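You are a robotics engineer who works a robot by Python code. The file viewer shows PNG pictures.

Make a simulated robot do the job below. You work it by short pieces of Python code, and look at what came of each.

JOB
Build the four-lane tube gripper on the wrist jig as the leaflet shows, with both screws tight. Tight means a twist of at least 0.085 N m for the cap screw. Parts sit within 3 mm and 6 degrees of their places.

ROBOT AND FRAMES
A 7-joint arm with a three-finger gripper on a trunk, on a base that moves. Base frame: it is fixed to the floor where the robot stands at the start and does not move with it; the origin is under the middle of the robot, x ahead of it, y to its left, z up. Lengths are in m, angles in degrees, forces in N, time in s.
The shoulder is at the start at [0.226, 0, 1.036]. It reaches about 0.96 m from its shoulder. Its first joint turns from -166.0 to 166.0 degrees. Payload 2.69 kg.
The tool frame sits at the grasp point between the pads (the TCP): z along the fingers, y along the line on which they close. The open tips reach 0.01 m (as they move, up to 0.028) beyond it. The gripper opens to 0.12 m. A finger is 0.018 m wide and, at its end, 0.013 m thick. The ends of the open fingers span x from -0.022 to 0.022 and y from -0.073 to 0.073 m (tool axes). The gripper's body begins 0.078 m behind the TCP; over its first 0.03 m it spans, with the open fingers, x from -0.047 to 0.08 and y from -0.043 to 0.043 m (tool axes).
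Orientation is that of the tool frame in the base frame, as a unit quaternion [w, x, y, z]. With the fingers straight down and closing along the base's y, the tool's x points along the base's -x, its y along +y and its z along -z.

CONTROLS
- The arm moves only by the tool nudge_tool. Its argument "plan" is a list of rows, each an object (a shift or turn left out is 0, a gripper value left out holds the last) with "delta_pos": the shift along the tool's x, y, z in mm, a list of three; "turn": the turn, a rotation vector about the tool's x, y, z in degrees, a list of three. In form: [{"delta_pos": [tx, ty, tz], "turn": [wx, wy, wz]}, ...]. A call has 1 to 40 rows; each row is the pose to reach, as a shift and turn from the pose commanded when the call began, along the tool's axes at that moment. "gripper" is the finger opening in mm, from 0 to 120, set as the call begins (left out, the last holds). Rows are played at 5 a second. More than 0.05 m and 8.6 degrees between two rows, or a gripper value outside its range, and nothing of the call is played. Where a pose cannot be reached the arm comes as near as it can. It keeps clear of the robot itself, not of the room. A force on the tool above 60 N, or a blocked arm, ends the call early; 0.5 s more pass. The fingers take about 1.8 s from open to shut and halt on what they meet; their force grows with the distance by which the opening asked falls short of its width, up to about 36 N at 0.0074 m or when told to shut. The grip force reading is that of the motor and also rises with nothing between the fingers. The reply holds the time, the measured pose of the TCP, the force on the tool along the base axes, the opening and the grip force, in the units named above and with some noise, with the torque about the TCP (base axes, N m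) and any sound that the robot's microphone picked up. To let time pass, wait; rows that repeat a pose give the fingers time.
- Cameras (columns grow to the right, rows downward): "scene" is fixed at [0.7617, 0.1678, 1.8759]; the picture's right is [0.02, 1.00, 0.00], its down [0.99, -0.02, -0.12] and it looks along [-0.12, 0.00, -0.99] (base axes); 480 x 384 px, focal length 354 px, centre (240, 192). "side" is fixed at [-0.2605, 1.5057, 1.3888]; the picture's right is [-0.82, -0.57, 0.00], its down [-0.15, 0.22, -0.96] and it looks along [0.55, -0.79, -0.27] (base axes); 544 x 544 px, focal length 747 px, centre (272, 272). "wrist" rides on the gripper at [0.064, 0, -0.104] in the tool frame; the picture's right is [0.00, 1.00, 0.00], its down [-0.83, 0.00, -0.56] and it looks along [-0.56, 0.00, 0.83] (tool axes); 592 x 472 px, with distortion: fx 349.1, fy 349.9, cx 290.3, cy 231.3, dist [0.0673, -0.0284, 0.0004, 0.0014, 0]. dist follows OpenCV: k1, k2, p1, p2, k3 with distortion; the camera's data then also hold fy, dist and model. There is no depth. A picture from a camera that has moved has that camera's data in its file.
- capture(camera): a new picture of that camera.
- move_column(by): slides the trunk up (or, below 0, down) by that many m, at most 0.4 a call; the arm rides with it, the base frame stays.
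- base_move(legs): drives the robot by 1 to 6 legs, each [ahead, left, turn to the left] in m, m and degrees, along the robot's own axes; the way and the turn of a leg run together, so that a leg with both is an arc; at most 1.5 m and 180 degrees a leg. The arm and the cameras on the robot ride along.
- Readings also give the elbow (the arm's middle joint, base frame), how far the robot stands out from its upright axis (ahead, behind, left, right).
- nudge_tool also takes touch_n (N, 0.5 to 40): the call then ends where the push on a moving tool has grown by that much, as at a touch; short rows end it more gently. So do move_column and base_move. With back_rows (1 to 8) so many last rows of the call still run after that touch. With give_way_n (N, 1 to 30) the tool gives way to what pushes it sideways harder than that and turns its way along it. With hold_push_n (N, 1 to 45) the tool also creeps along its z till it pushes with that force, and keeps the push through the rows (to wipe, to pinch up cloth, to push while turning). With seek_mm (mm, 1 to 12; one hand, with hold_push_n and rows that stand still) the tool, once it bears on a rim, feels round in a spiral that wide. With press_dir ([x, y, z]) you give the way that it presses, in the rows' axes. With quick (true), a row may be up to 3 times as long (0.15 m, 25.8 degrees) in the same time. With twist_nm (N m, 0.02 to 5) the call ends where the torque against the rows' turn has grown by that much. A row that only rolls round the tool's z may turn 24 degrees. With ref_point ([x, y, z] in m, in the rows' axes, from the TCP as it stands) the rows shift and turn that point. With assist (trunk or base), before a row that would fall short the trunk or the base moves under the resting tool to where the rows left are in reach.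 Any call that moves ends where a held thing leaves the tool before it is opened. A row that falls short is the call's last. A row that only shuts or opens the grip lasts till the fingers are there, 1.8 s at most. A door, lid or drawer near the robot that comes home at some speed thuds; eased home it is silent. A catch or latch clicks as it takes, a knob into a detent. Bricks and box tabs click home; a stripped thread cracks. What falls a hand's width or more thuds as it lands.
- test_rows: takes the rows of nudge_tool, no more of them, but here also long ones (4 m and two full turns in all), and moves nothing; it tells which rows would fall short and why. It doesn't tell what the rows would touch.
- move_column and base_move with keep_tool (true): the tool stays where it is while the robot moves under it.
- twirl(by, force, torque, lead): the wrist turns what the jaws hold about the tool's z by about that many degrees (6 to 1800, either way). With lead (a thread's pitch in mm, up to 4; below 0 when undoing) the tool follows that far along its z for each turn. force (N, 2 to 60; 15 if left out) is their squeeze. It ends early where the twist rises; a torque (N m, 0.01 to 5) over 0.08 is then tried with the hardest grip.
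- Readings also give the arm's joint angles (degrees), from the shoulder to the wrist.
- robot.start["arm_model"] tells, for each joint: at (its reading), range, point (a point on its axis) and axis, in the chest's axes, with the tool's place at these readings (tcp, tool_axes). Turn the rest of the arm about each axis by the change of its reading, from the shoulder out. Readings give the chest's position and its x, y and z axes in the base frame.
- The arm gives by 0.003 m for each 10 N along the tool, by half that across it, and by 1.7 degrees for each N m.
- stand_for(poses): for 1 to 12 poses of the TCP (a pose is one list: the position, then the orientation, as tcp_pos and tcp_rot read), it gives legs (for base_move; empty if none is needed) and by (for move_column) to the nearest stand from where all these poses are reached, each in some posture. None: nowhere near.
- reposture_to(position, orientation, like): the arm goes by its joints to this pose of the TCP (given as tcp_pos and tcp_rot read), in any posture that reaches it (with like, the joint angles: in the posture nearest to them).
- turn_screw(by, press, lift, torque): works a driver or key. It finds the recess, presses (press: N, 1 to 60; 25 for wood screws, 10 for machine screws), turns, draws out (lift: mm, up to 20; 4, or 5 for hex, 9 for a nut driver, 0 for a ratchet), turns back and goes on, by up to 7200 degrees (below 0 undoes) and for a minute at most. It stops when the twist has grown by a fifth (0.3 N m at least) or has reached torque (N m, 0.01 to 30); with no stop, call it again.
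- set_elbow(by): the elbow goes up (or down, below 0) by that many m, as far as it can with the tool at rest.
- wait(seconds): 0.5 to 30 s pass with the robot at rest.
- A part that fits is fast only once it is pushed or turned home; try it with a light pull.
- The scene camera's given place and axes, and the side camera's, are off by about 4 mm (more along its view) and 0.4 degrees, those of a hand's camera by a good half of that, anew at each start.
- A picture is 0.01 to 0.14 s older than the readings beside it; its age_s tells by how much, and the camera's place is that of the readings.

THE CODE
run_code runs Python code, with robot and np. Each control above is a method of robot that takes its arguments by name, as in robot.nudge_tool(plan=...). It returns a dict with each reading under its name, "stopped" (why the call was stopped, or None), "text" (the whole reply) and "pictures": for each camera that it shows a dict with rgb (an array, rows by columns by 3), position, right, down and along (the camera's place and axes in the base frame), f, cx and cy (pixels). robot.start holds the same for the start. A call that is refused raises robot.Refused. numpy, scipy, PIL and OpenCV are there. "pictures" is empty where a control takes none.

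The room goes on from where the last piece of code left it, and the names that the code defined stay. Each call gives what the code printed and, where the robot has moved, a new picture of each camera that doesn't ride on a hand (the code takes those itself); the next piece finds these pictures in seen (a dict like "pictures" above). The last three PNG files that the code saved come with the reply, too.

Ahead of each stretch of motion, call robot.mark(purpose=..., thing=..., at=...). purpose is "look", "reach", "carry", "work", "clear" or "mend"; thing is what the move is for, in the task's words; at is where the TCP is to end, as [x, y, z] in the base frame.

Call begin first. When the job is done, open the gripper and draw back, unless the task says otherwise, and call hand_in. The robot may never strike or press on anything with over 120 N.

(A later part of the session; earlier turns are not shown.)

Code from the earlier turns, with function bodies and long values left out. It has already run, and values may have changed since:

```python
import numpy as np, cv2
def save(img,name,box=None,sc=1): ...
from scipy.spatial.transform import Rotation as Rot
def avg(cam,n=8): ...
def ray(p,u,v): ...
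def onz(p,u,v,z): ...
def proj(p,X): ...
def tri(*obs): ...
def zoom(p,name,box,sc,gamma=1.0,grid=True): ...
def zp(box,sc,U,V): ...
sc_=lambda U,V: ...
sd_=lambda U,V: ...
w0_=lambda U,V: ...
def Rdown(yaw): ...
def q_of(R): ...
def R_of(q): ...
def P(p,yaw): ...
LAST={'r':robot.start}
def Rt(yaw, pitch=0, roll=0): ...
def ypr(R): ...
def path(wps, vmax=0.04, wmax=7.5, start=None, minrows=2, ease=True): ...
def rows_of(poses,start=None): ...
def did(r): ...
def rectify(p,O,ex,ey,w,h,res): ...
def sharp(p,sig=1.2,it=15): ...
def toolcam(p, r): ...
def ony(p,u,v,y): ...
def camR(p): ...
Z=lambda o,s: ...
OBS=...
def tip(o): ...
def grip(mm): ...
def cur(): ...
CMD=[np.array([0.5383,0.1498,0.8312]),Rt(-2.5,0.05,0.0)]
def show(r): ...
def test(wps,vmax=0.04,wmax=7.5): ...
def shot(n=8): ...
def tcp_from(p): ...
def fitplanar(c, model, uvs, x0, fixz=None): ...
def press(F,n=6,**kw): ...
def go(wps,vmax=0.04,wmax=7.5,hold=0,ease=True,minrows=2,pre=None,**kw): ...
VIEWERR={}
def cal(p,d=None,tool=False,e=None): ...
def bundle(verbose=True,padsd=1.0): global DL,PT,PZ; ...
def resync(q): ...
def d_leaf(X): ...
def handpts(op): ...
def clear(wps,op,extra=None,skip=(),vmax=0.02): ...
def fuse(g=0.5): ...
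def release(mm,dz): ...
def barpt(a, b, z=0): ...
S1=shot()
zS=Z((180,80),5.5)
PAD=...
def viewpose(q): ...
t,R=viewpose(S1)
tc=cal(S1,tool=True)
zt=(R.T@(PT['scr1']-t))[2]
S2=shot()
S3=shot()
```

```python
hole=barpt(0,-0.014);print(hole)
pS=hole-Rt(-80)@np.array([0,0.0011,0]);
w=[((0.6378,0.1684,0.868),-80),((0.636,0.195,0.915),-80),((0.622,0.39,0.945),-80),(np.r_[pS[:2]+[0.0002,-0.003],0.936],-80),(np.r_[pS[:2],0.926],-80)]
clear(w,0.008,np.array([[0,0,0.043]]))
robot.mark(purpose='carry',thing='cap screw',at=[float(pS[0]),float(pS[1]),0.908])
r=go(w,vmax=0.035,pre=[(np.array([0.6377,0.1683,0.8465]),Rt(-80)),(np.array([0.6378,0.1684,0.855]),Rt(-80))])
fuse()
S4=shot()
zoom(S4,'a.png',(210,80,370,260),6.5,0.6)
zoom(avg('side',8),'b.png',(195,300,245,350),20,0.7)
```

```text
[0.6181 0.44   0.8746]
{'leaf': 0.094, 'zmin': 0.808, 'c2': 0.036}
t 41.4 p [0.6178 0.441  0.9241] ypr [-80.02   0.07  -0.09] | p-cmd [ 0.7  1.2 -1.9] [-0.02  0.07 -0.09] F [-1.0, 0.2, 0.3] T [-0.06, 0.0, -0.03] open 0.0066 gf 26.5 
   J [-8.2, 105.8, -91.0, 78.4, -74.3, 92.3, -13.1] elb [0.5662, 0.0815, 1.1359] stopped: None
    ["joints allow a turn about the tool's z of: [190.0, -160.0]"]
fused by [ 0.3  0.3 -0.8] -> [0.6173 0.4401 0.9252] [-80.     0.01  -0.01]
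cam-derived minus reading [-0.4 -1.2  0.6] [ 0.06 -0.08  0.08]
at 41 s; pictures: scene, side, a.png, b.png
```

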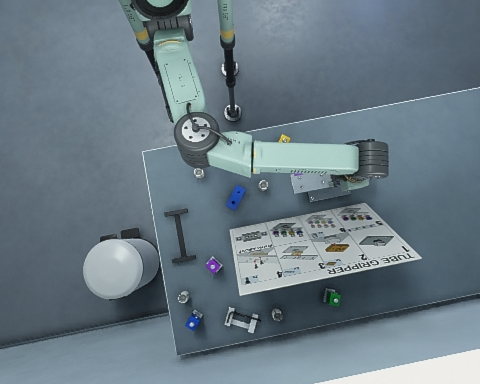

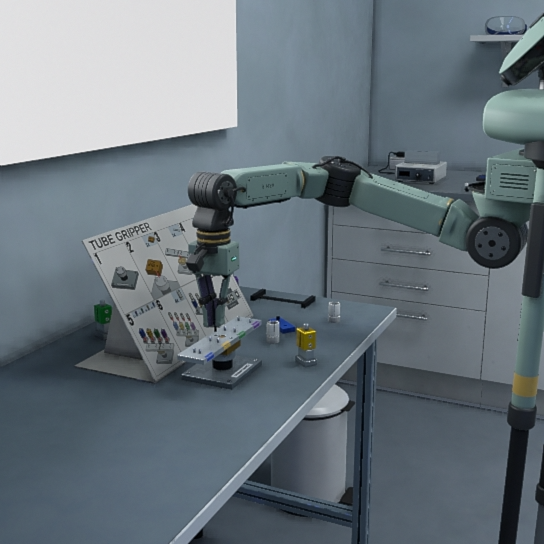

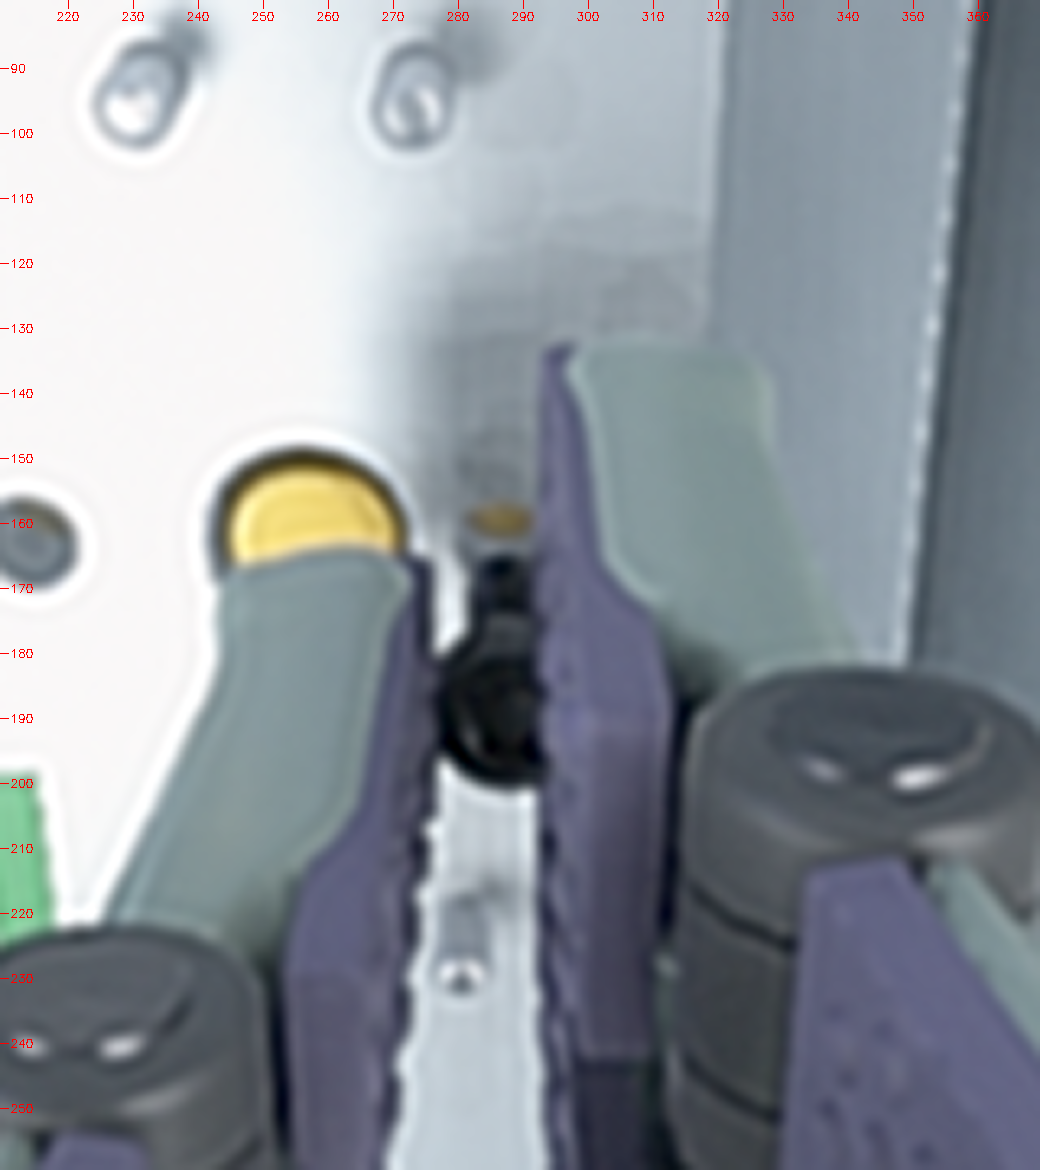

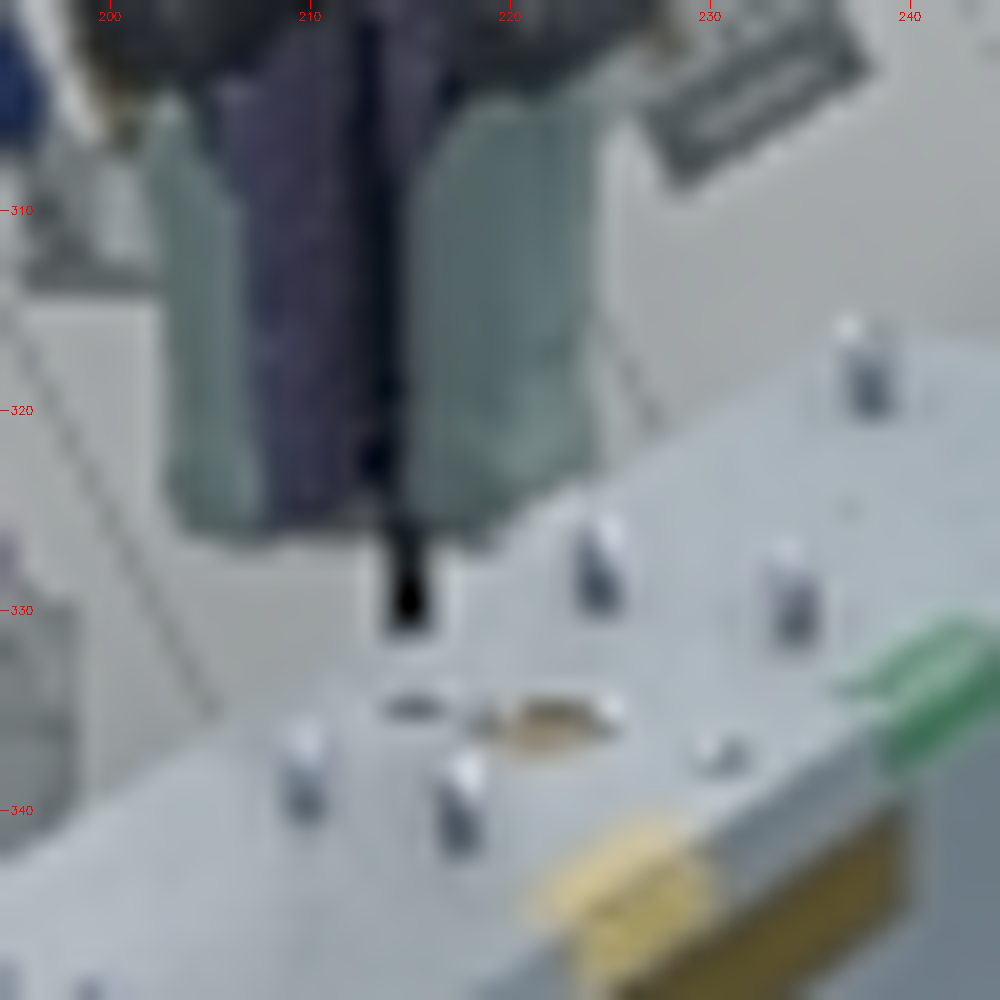

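```python
zS4=Z((210,80),6.5);tc=cal(S4,tool=True)
modT=[(0,0,0),(0,-.02,0),(.0316,-.0086,-.008),(.0316,.0086,-.008),(-.0316,.0111,-.008)]
x,e=fitplanar(tc,modT,[zS4(307,539),zS4(28,543),zS4(128,106),zS4(412,106),zS4(461,978)],[0,-.014,.05,0]);print(x,e)
holeT=x[:3]+Rot.from_euler('z',x[3],degrees=True).apply([0,.014,0]);print('hole in tool',holeT,proj(tc,holeT))
for z in (0.040,0.0426): print('tip near edge',onz(tc,*zS4(503,556),z))
print('head far edge',onz(tc,*zS4(508,789),0.0226))
```

```text
[-0.0001 -0.0134  0.049  -0.0603] 0.34442427454038665
hole in tool [-0.0001  0.0006  0.049 ] [[286.5875 163.5624]]
tip near edge [0.003  0.0008 0.04  ]
tip near edge [0.0019 0.0008 0.0426]
head far edge [-0.0053  0.0013  0.0226]
at 41 s; pictures: none, as the robot has not moved
```

```python
p=CMD[0]+CMD[1]@np.array([0.0002,-0.0002,0])
r=go([(np.r_[p[:2],0.902],-80)],vmax=0.003,ease=False,touch_n=3.5)
S5=shot()
zoom(S5,'a.png',(210,80,370,260),6.5,0.6)
zoom(avg('side',8),'b.png',(195,300,245,350),20,0.7)
```

```text
t 43.5 p [0.6184 0.4408 0.9067] ypr [-80.02   0.09   0.07] | p-cmd [ 1.3  0.6 -0. ] [-0.02  0.09  0.08] F [-0.5, -0.7, -2.2] T [-0.01, -0.06, 0.02] open 0.0066 gf 26.4 
   J [-7.9, 104.6, -91.9, 79.5, -75.4, 90.8, -12.6] elb [0.5684, 0.0806, 1.1274] stopped: stopped in row 8: the force on the tool changed by as much as was asked; the commanded pose now lies on the row's line, as far along as the tool got
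    ["joints allow a turn about the tool's z of: [190.0, -160.0]", "stopped in row 8: the force on the tool changed by as much as was asked; the commanded pose now lies on the row's line, as far along as the tool got"]
cam-derived minus reading [-0.5 -1.5 -0.5] [-0.07 -0.09 -0.02]
at 44 s; pictures: scene, side, a.png, b.png
```

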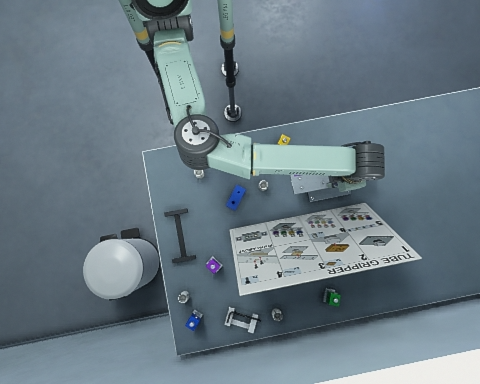

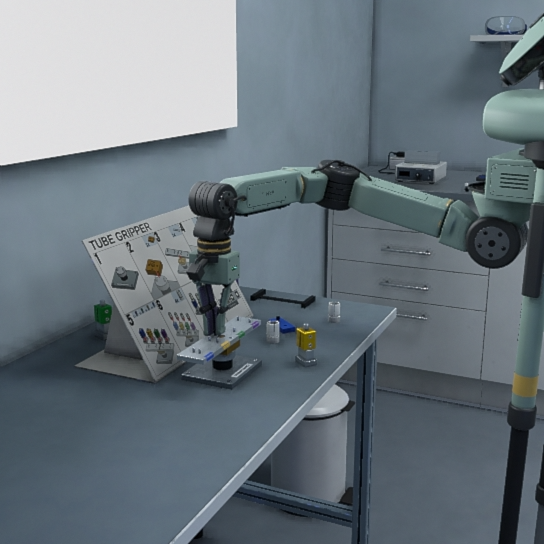

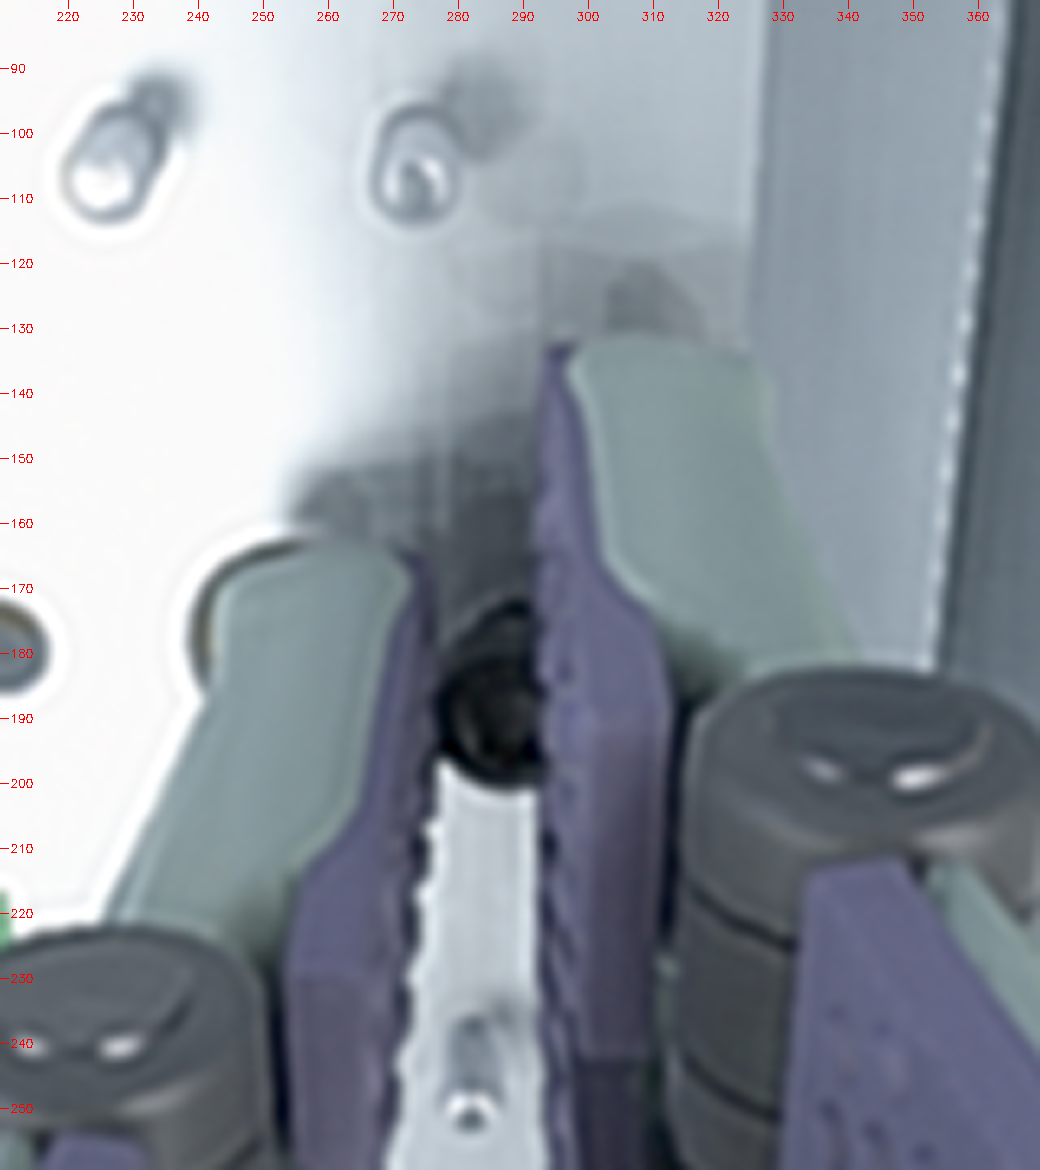

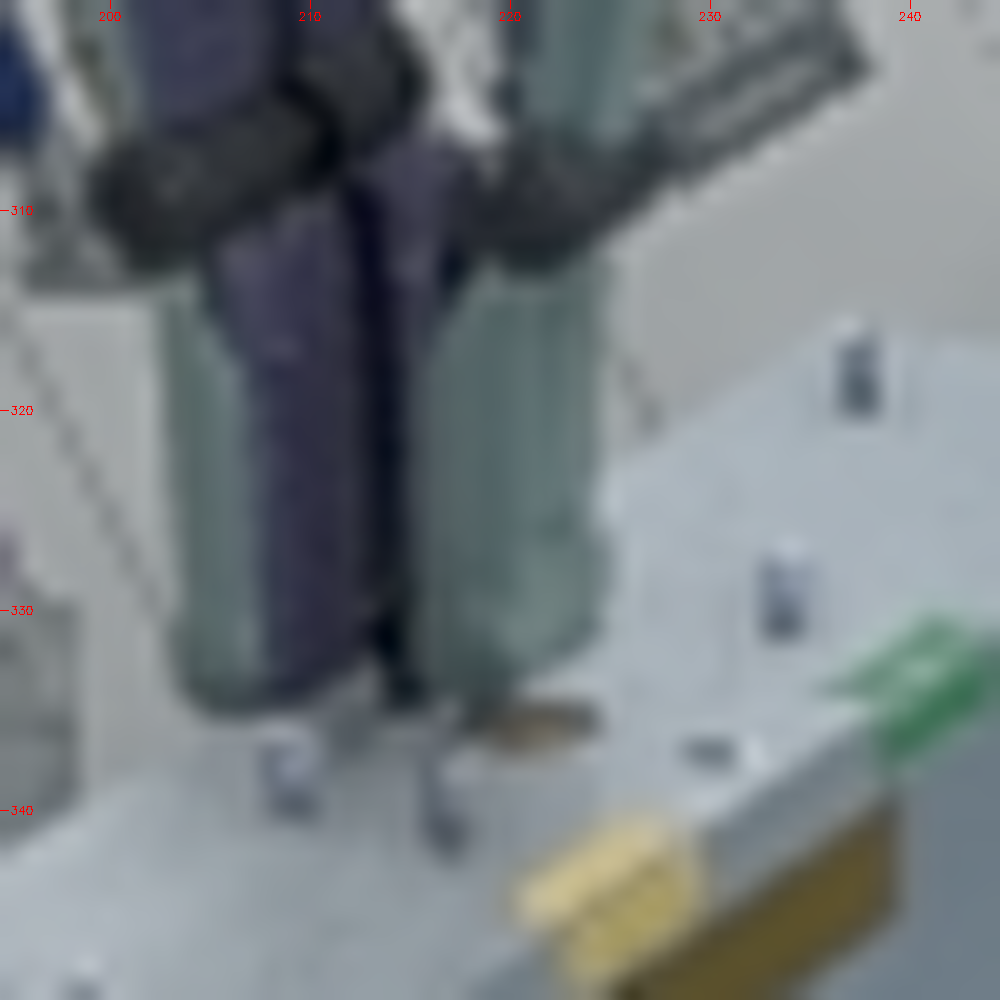

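```python
zoom(S5,'a.png',(150,0,400,400),3.2,0.8)
SD2=avg('side',8)
zoom(SD2,'b.png',(165,300,275,385),10,0.7)
SC2=avg('scene',6);zoom(SC2,'c.png',(280,150,390,210),10)
```

```text
at 44 s; pictures: a.png, b.png, c.png
```

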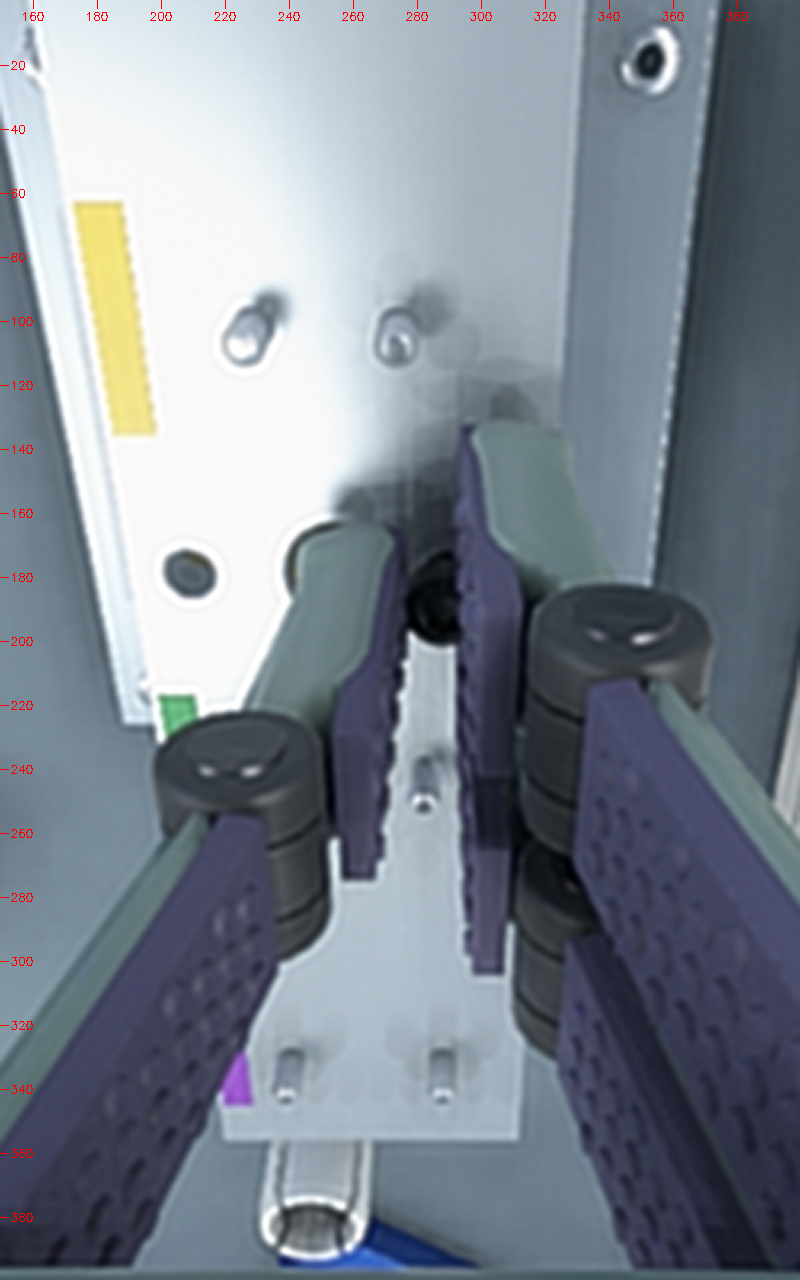

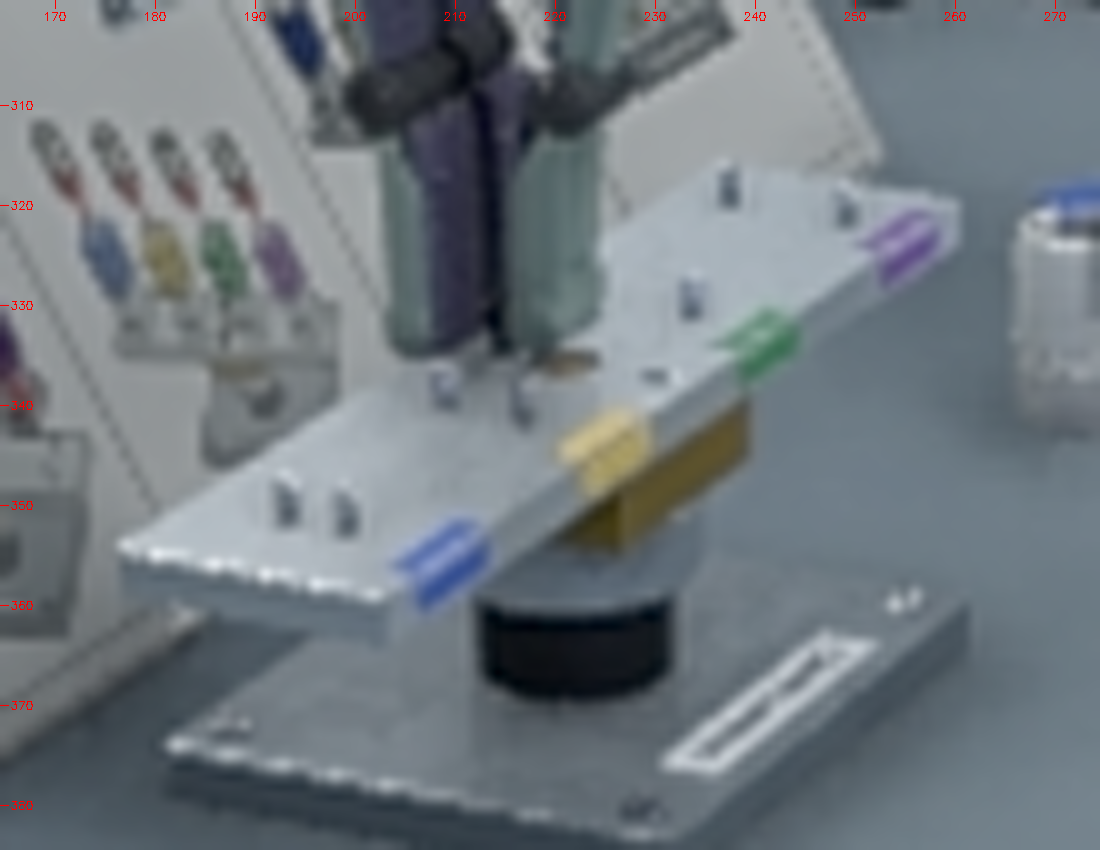

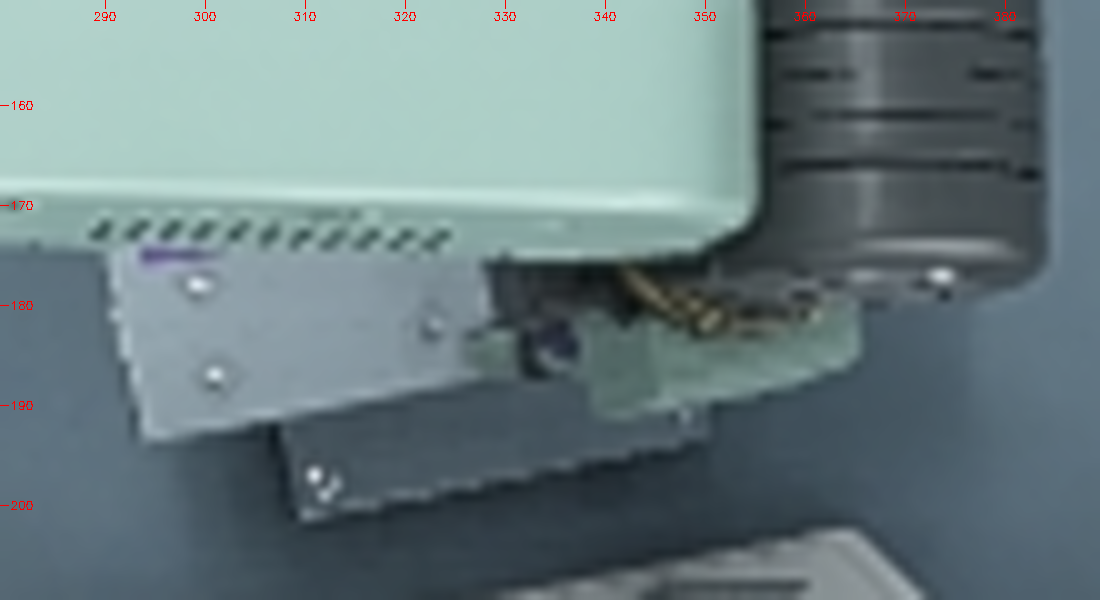

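```python
robot.mark(purpose='work',thing='cap screw',at=[0.6175,0.440,0.903])
r=did(robot.twirl(by=720,force=15,torque=0.06,lead=0.8))
S6=shot()
zoom(S6,'a.png',(200,80,380,260),6,0.6)
zoom(avg('side',8),'b.png',(195,300,245,350),16,0.7)
```

```text
t 61.8 p [0.6193 0.4388 0.9115] ypr [-70.05   0.1   -0.35] | p-cmd [ 2.2 -1.4  4.8] [ 9.95  0.1  -0.34] F [0.0, 0.4, 0.6] T [0.01, 0.03, -0.04] open 0.0 gf 29.5 
   J [-8.0, 104.1, -90.6, 78.9, -75.8, 92.3, -22.7] elb [0.566, 0.0833, 1.1249] stopped: the grip shut on nothing
    ['mean force: [0.3, -0.34, 1.26]', 'fingers rolled: 170.0', 'strokes: 2', 'stopped: the grip shut on nothing']
cam-derived minus reading [-2.1  0.6  0.6] [-0.04 -0.05  0.08]
at 62 s; pictures: scene, side, a.png, b.png
```

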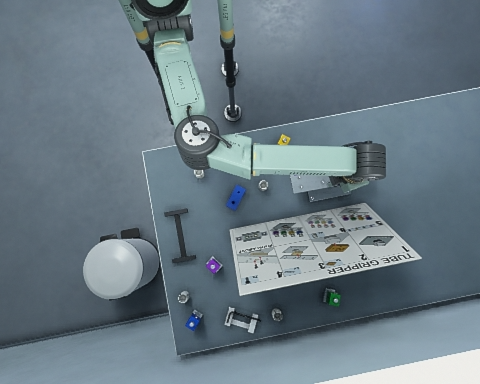

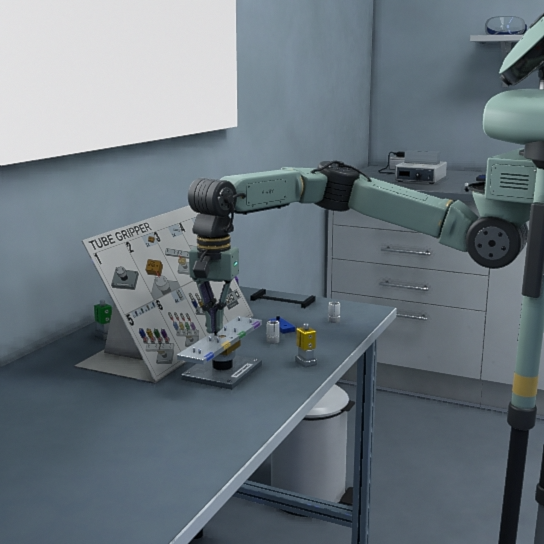

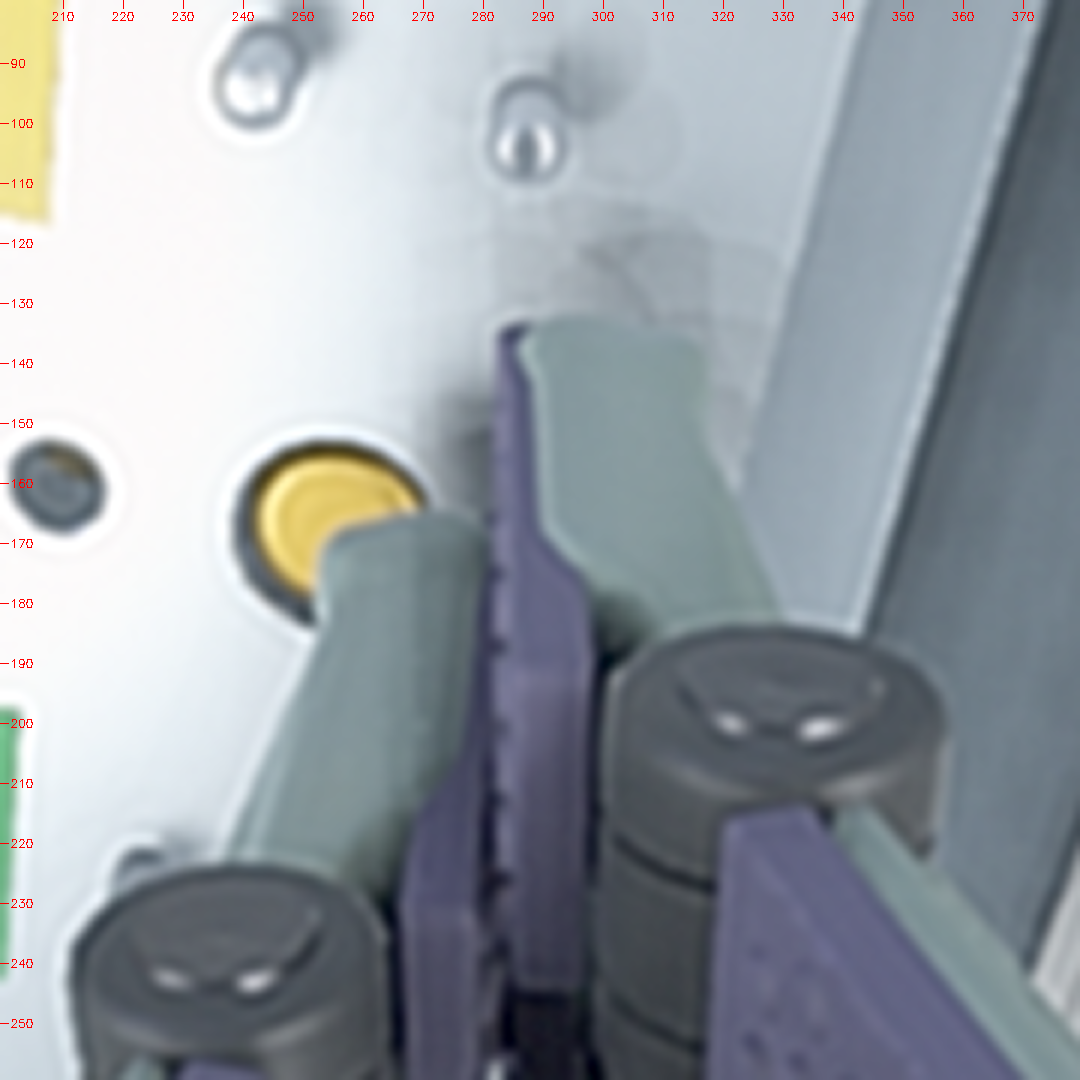

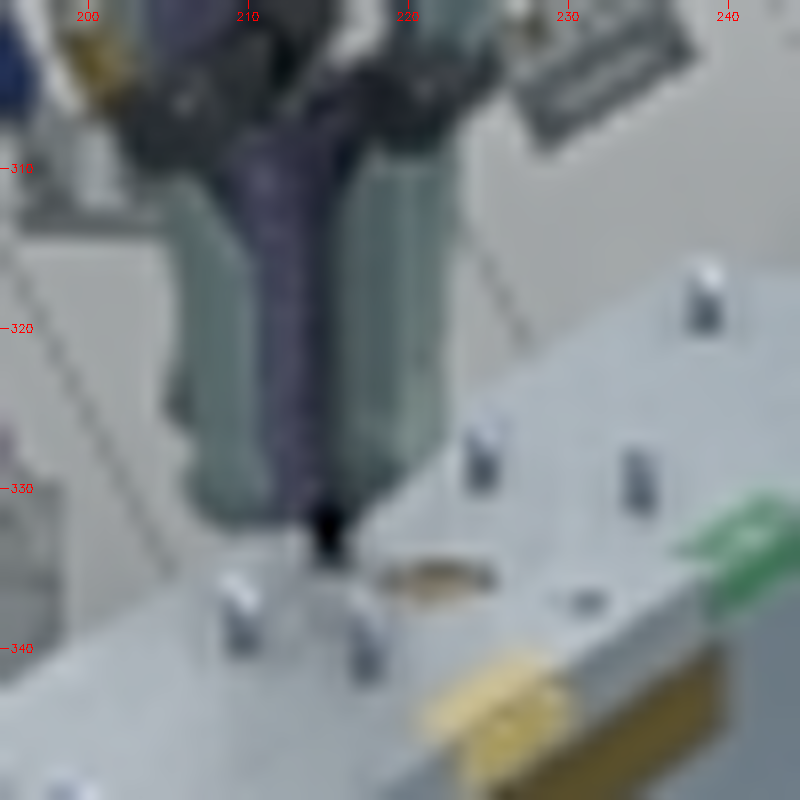

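```python
print(r['text'])
CMD[:]=cur();LAST['yaw']=-70
robot.mark(purpose='mend',thing='cap screw',at=[0.6175,0.440,0.906])
r=grip(15)
fuse(0.9)
S7=shot()
zoom(S7,'a.png',(190,70,370,270),6,0.6)
zoom(avg('side',8),'b.png',(195,300,245,350),16,0.7)
```

```text
t: 61.8
tcp_pos: [0.6193, 0.4388, 0.9115]
tcp_rot: [-0.001, 0.574, 0.819, -0.003]
wrist_force: [0.0, 0.4, 0.6]
mean force: [0.3, -0.34, 1.26]
torque: [0.01, 0.03, -0.04]
opening: 0.0
gripper_force: 29.5
joint angles: [-8.0, 104.1, -90.6, 78.9, -75.8, 92.3, -22.7]
elbow: [0.566, 0.0833, 1.1249]
trunk travel left (down, up): [-0.616, -0.002]
robot x, y, heading: [-0.001, 0.0002, 0.1]
stands out: [0.667, 0.306, 0.526, 0.306]
chest position: [0.1259, -0.0005, 1.0396]
chest axes: [[1.0, 0.0, 0.0], [0.0, 1.0, 0.0], [0.0, 0.0, 1.0]]
fingers rolled: 170.0
strokes: 2
stopped: the grip shut on nothing
t 63.1 p [0.6186 0.4389 0.918 ] ypr [-70.05   0.1   -0.35] | p-cmd [-0.7  0.1  6.5] [0. 0. 0.] F [0.1, 0.1, 0.5] T [0.01, -0.01, 0.0] open 0.0148 gf 0.1 
   J [-8.1, 104.5, -90.3, 78.6, -75.5, 92.7, -22.9] elb [0.5671, 0.0844, 1.1301] stopped: None
    ['mean force: [-0.31, -0.17, 0.22]', "joints allow a turn about the tool's z of: [200.0, -150.0]"]
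fused by [-1.3  0.6  6.3] -> [0.618  0.4394 0.9178] [-70.02   0.08  -0.32]
cam-derived minus reading [-1.4  1.1  0.9] [ 0.15 -0.11  0.1 ]
at 63 s; pictures: scene, side, a.png, b.png
```

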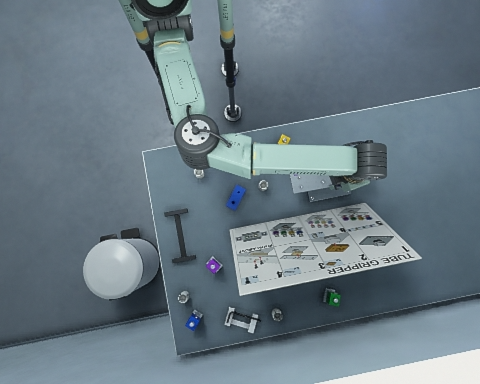

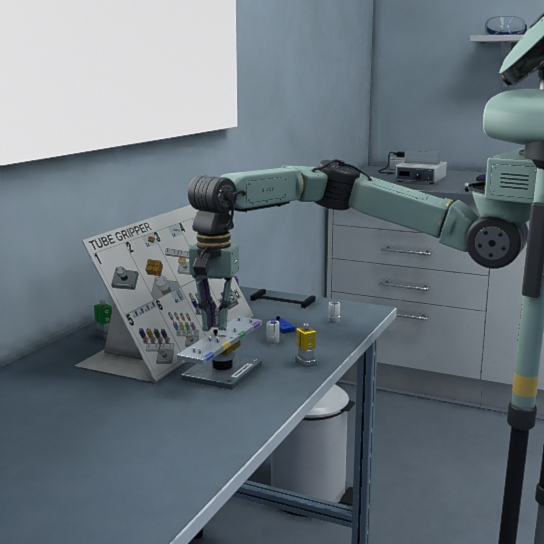

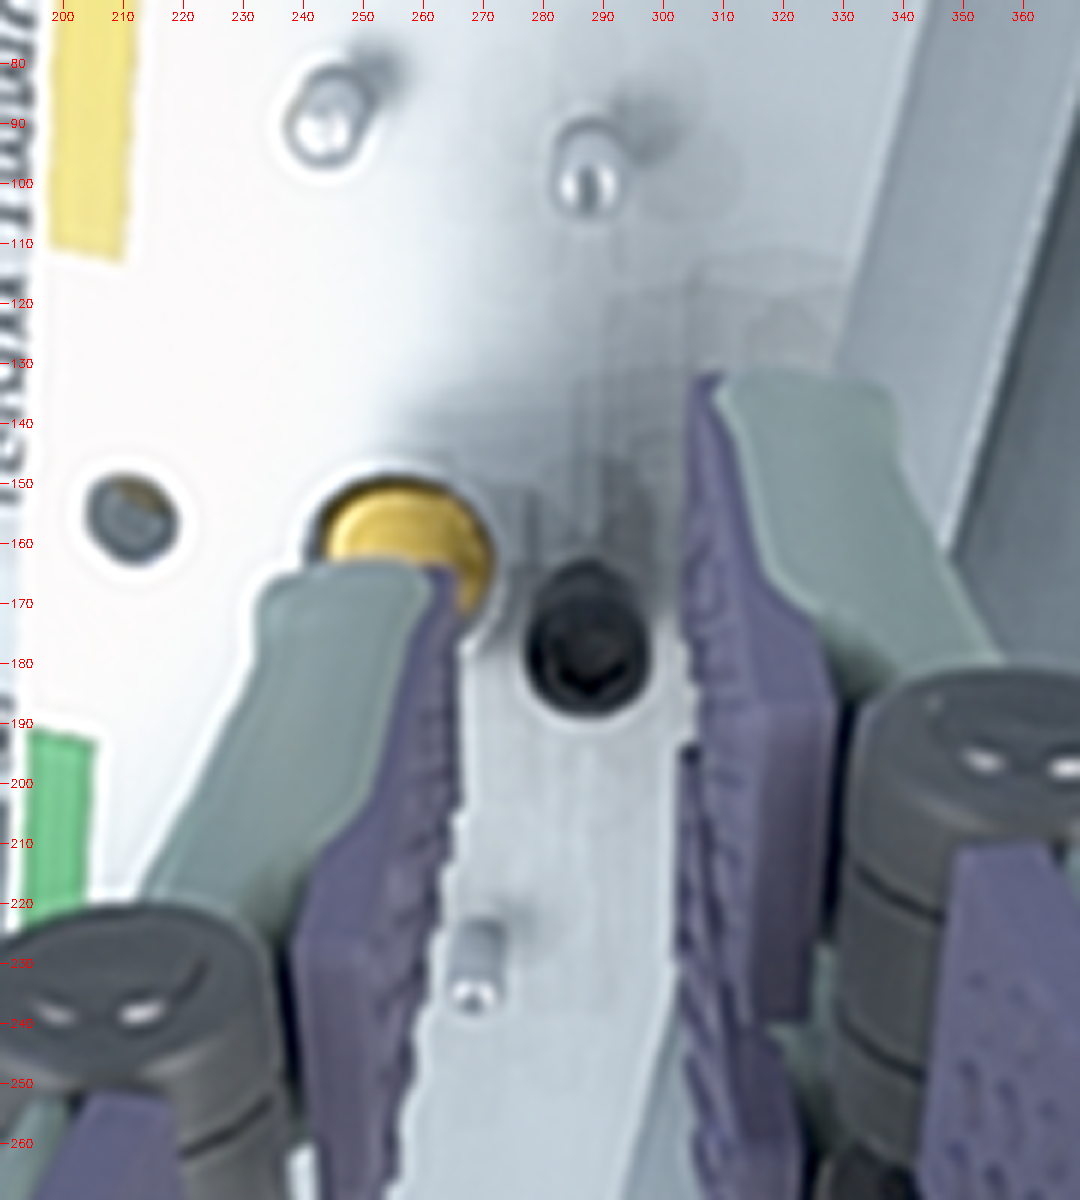

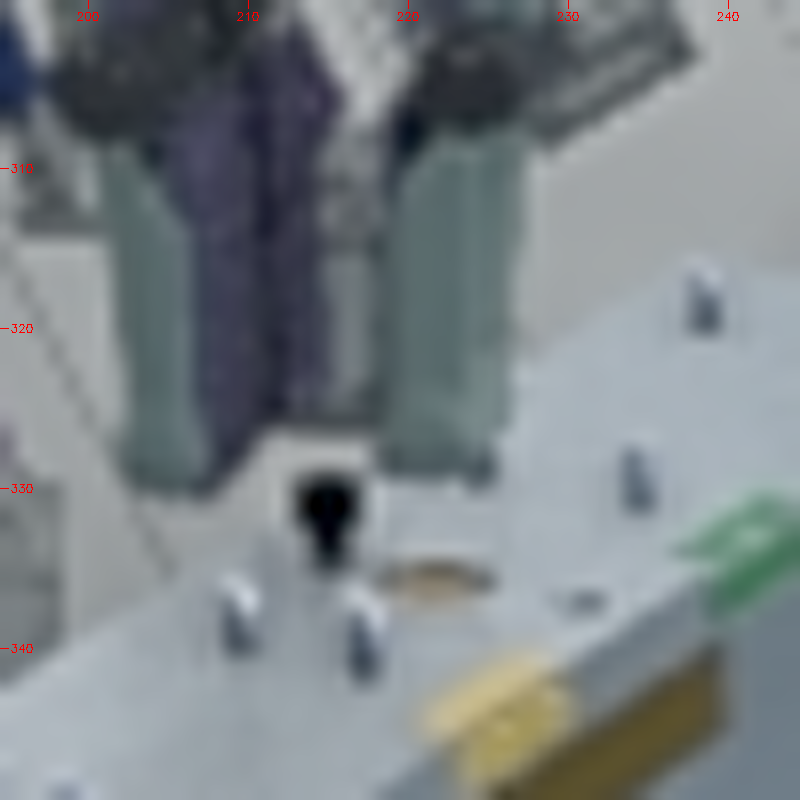

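```python
z7=Z((190,70),6);tc=cal(S7,tool=True)
modT=[(0,-.02,0),(.0316,-.0086,-.008),(.0316,.0086,-.008),(-.0316,.0111,-.008),(0.0181,-0.0216,0),(-0.0186,-0.0216,0)]
x,e=fitplanar(tc,modT,[z7(132,519),z7(323,133),z7(588,192),z7(473,998),z7(124,263),z7(97,740)],[0,-.014,.045,10]);print(x,e)
holeT=x[:3]+Rot.from_euler('z',x[3],degrees=True).apply([0,.014,0]);print('hole in tool',holeT)
for hh in (0.008,0.009,0.010,0.011): print(hh,proj(tc,[holeT-[0,0,hh],holeT-[0.0045,0,hh-0.0005]]).ravel())
print(z7(588,657),z7(588,718))
print('hole world',CMD[0]+CMD[1]@holeT)
zoom(S7,'a.png',(270,158,305,195),24,0.45)
```

```text
[ 0.0016 -0.0131  0.0435 10.7933] 0.44460279140186576
hole in tool [-0.0011  0.0006  0.0435]
0.008 [286.2672 177.9446 286.2669 186.755 ]
0.009 [286.2424 178.9329 286.2425 187.7708]
0.01 [286.2172 179.932  286.2179 188.7974]
0.011 [286.1919 180.942  286.1931 189.835 ]
[287.5 179. ] [287.5    189.1667]
hole world [0.6188 0.4385 0.8742]
at 63 s; pictures: a.png
```

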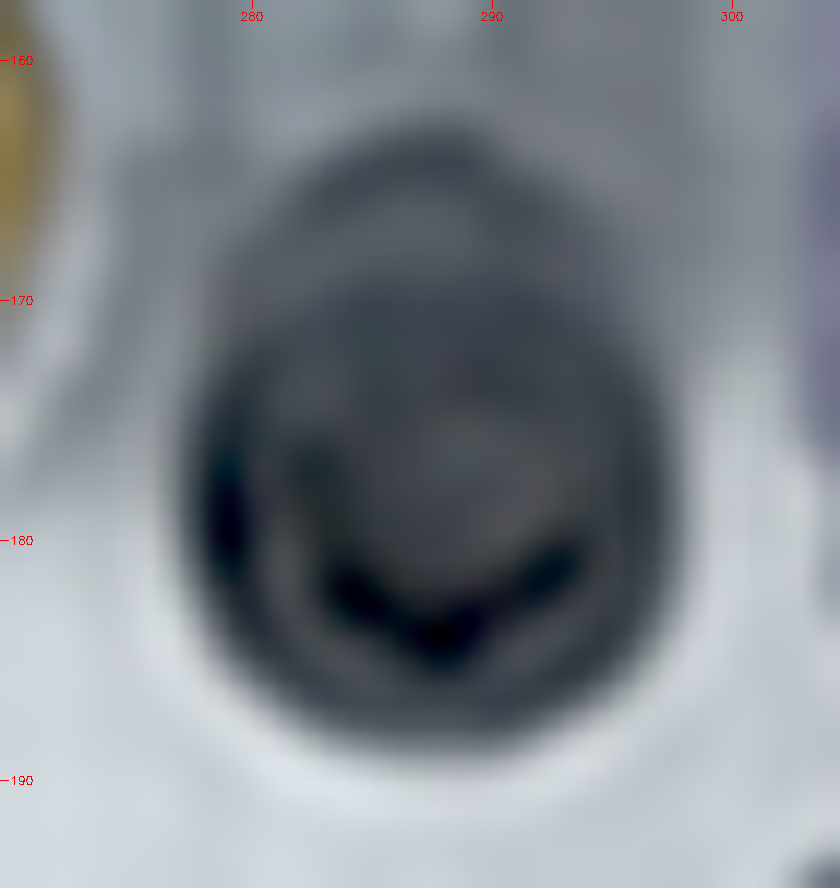

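```python
S=CMD[0]+CMD[1]@np.array([-0.0011,0.0011,0.0435]);print(S)
ECC=0.0012
def scrpose(S,yaw,z): 
    R=Rt(yaw);p=S-R@np.array([0,ECC,0]);return (np.r_[p[:2],z],R)
def play(poses,**kw):
    st=tuple(CMD);rows=rows_of(poses,st)
    # unwrap the roll so that the rotation vectors run on smoothly
    prev=0
    for q in rows:
        v=np.array(q['turn']);a=np.linalg.norm(v)
        if a>1e-6:
            n=v/a
            if n[2]<0: n=-n;a=-a
            if abs(n[2])>0.9 or abs(prev)>20:
                a+=360*round((prev-a)/360);q['turn']=[float(b) for b in n*a]
                prev=a
    r=robot.nudge_tool(plan=rows,**kw);LAST['r']=r
    if r['stopped']:
        p,R=cur();j=np.argmin([Rot.from_matrix(R.T@q[1]).magnitude()+np.linalg.norm(p-q[0])*20 for q in poses]);CMD[:]=[poses[j][0],R]
    else: CMD[:]=poses[-1]
    return did(r)
def prof(a,b,step):
    n=int(np.ceil(abs(b-a)/step))+1;w=np.ones(n);w[0]=w[-1]=0.5
    return a+(b-a)*np.cumsum(w)/w.sum()
ys=prof(-70,60,8.2)
poses=[scrpose(S,y,0.9178-0.0136*np.clip((y-20)/40,0,1)**2*0.5) for y in ys]+[scrpose(S,60,z) for z in (0.908,0.9055,0.9042)]
r=play(poses,gripper=15);LAST['yaw']=60
S8=shot()
zoom(S8,'a.png',(190,70,380,280),5.5,0.6)
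zoom(avg('side',8),'b.png',(195,300,245,350),16,0.7)
print(proj(tc,[[0,ECC,0.020]]))
```

```text
[0.6192 0.4386 0.8742]
t 68.0 p [0.621  0.4403 0.9039] ypr [59.9   0.16  0.04] | p-cmd [ 0.7  2.3 -0.3] [-0.1   0.16  0.04] F [0.7, 0.8, 2.7] T [-0.01, -0.04, -0.03] open 0.0148 gf 0.0 
   J [-7.8, 98.4, -85.1, 79.5, -82.5, 96.2, -151.9] elb [0.5758, 0.0831, 1.095] stopped: None
    ["joints allow a turn about the tool's z of: [330.0, -20.0]"]
cam-derived minus reading [-1.9  0.1 -0.1] [ 0.11 -0.16  0.13]
[[287.3378 192.2123]]
at 68 s; pictures: scene, side, a.png, b.png
```

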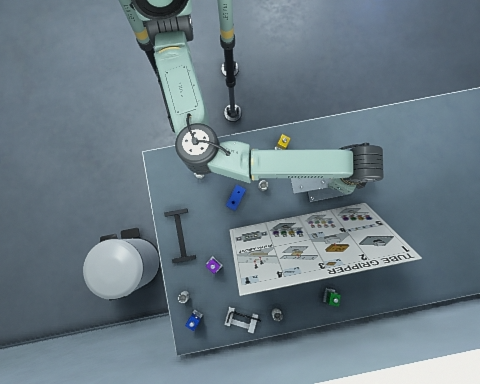

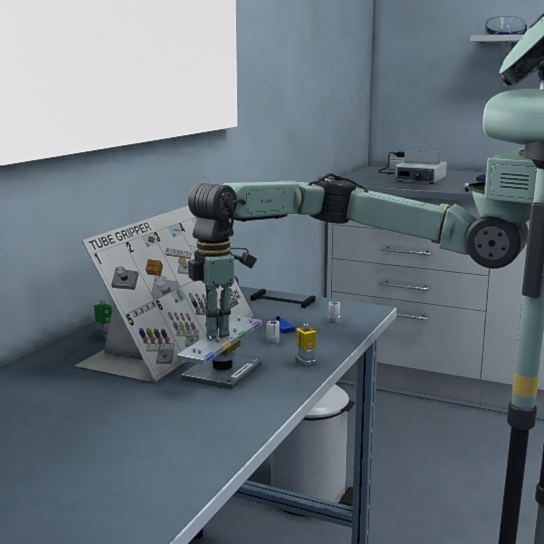

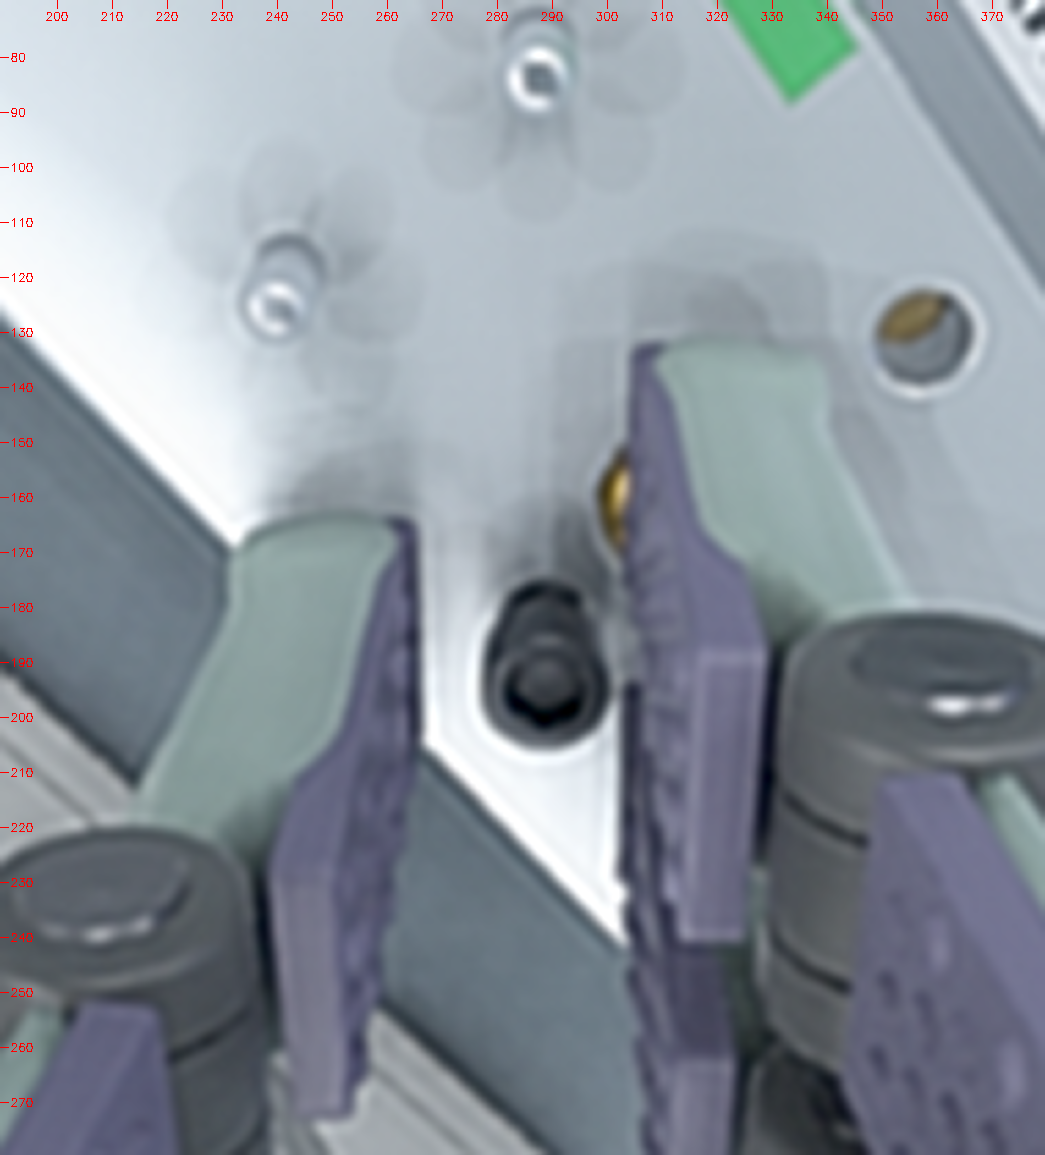

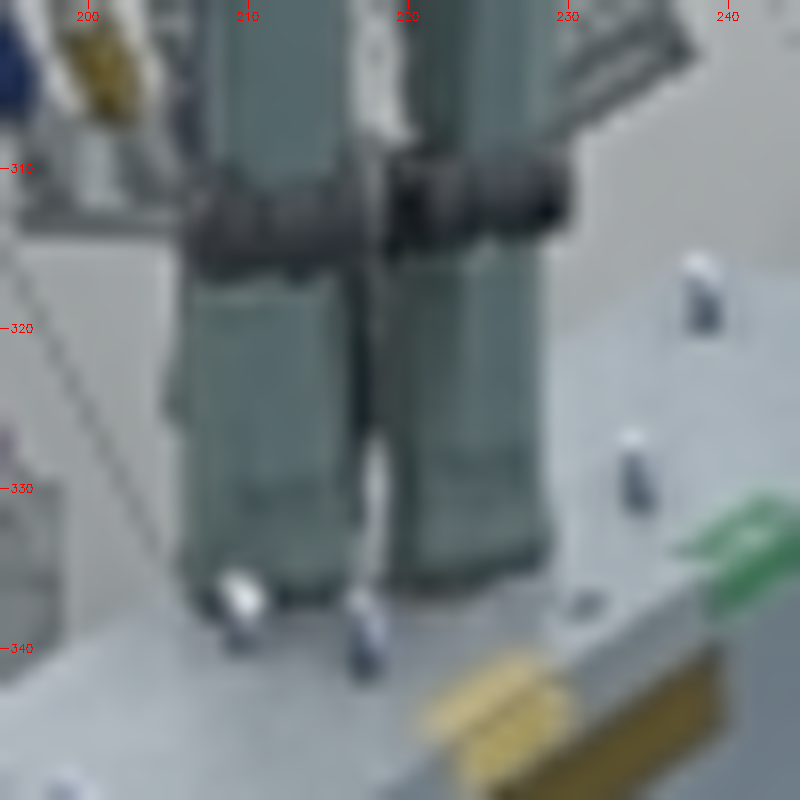

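```python
d=CMD[1]@np.array([-0.0009,0.0005,0]);print(d)
S=S+d
r=play([scrpose(S,60,0.9045)]*5,gripper=4)
S9=shot()
zoom(S9,'a.png',(190,70,380,280),5.5,0.6)
```

```text
[0.    0.001 0.   ]
t 69.0 p [0.6212 0.4389 0.9031] ypr [59.9   0.16  0.04] | p-cmd [ 0.9 -0.1 -1.4] [-0.1   0.16  0.04] F [1.9, -0.8, 1.7] T [-0.03, -0.05, -0.01] open 0.0057 gf 30.3 
   J [-7.9, 98.4, -85.2, 79.4, -82.6, 96.2, -151.9] elb [0.5738, 0.0821, 1.0915] stopped: None
    ['mean force: [0.42, -1.11, 1.69]', "joints allow a turn about the tool's z of: [330.0, -20.0]"]
cam-derived minus reading [-1.1  0.3 -0.7] [ 0.06 -0.04 -0.12]
at 69 s; pictures: scene, side, a.png
```

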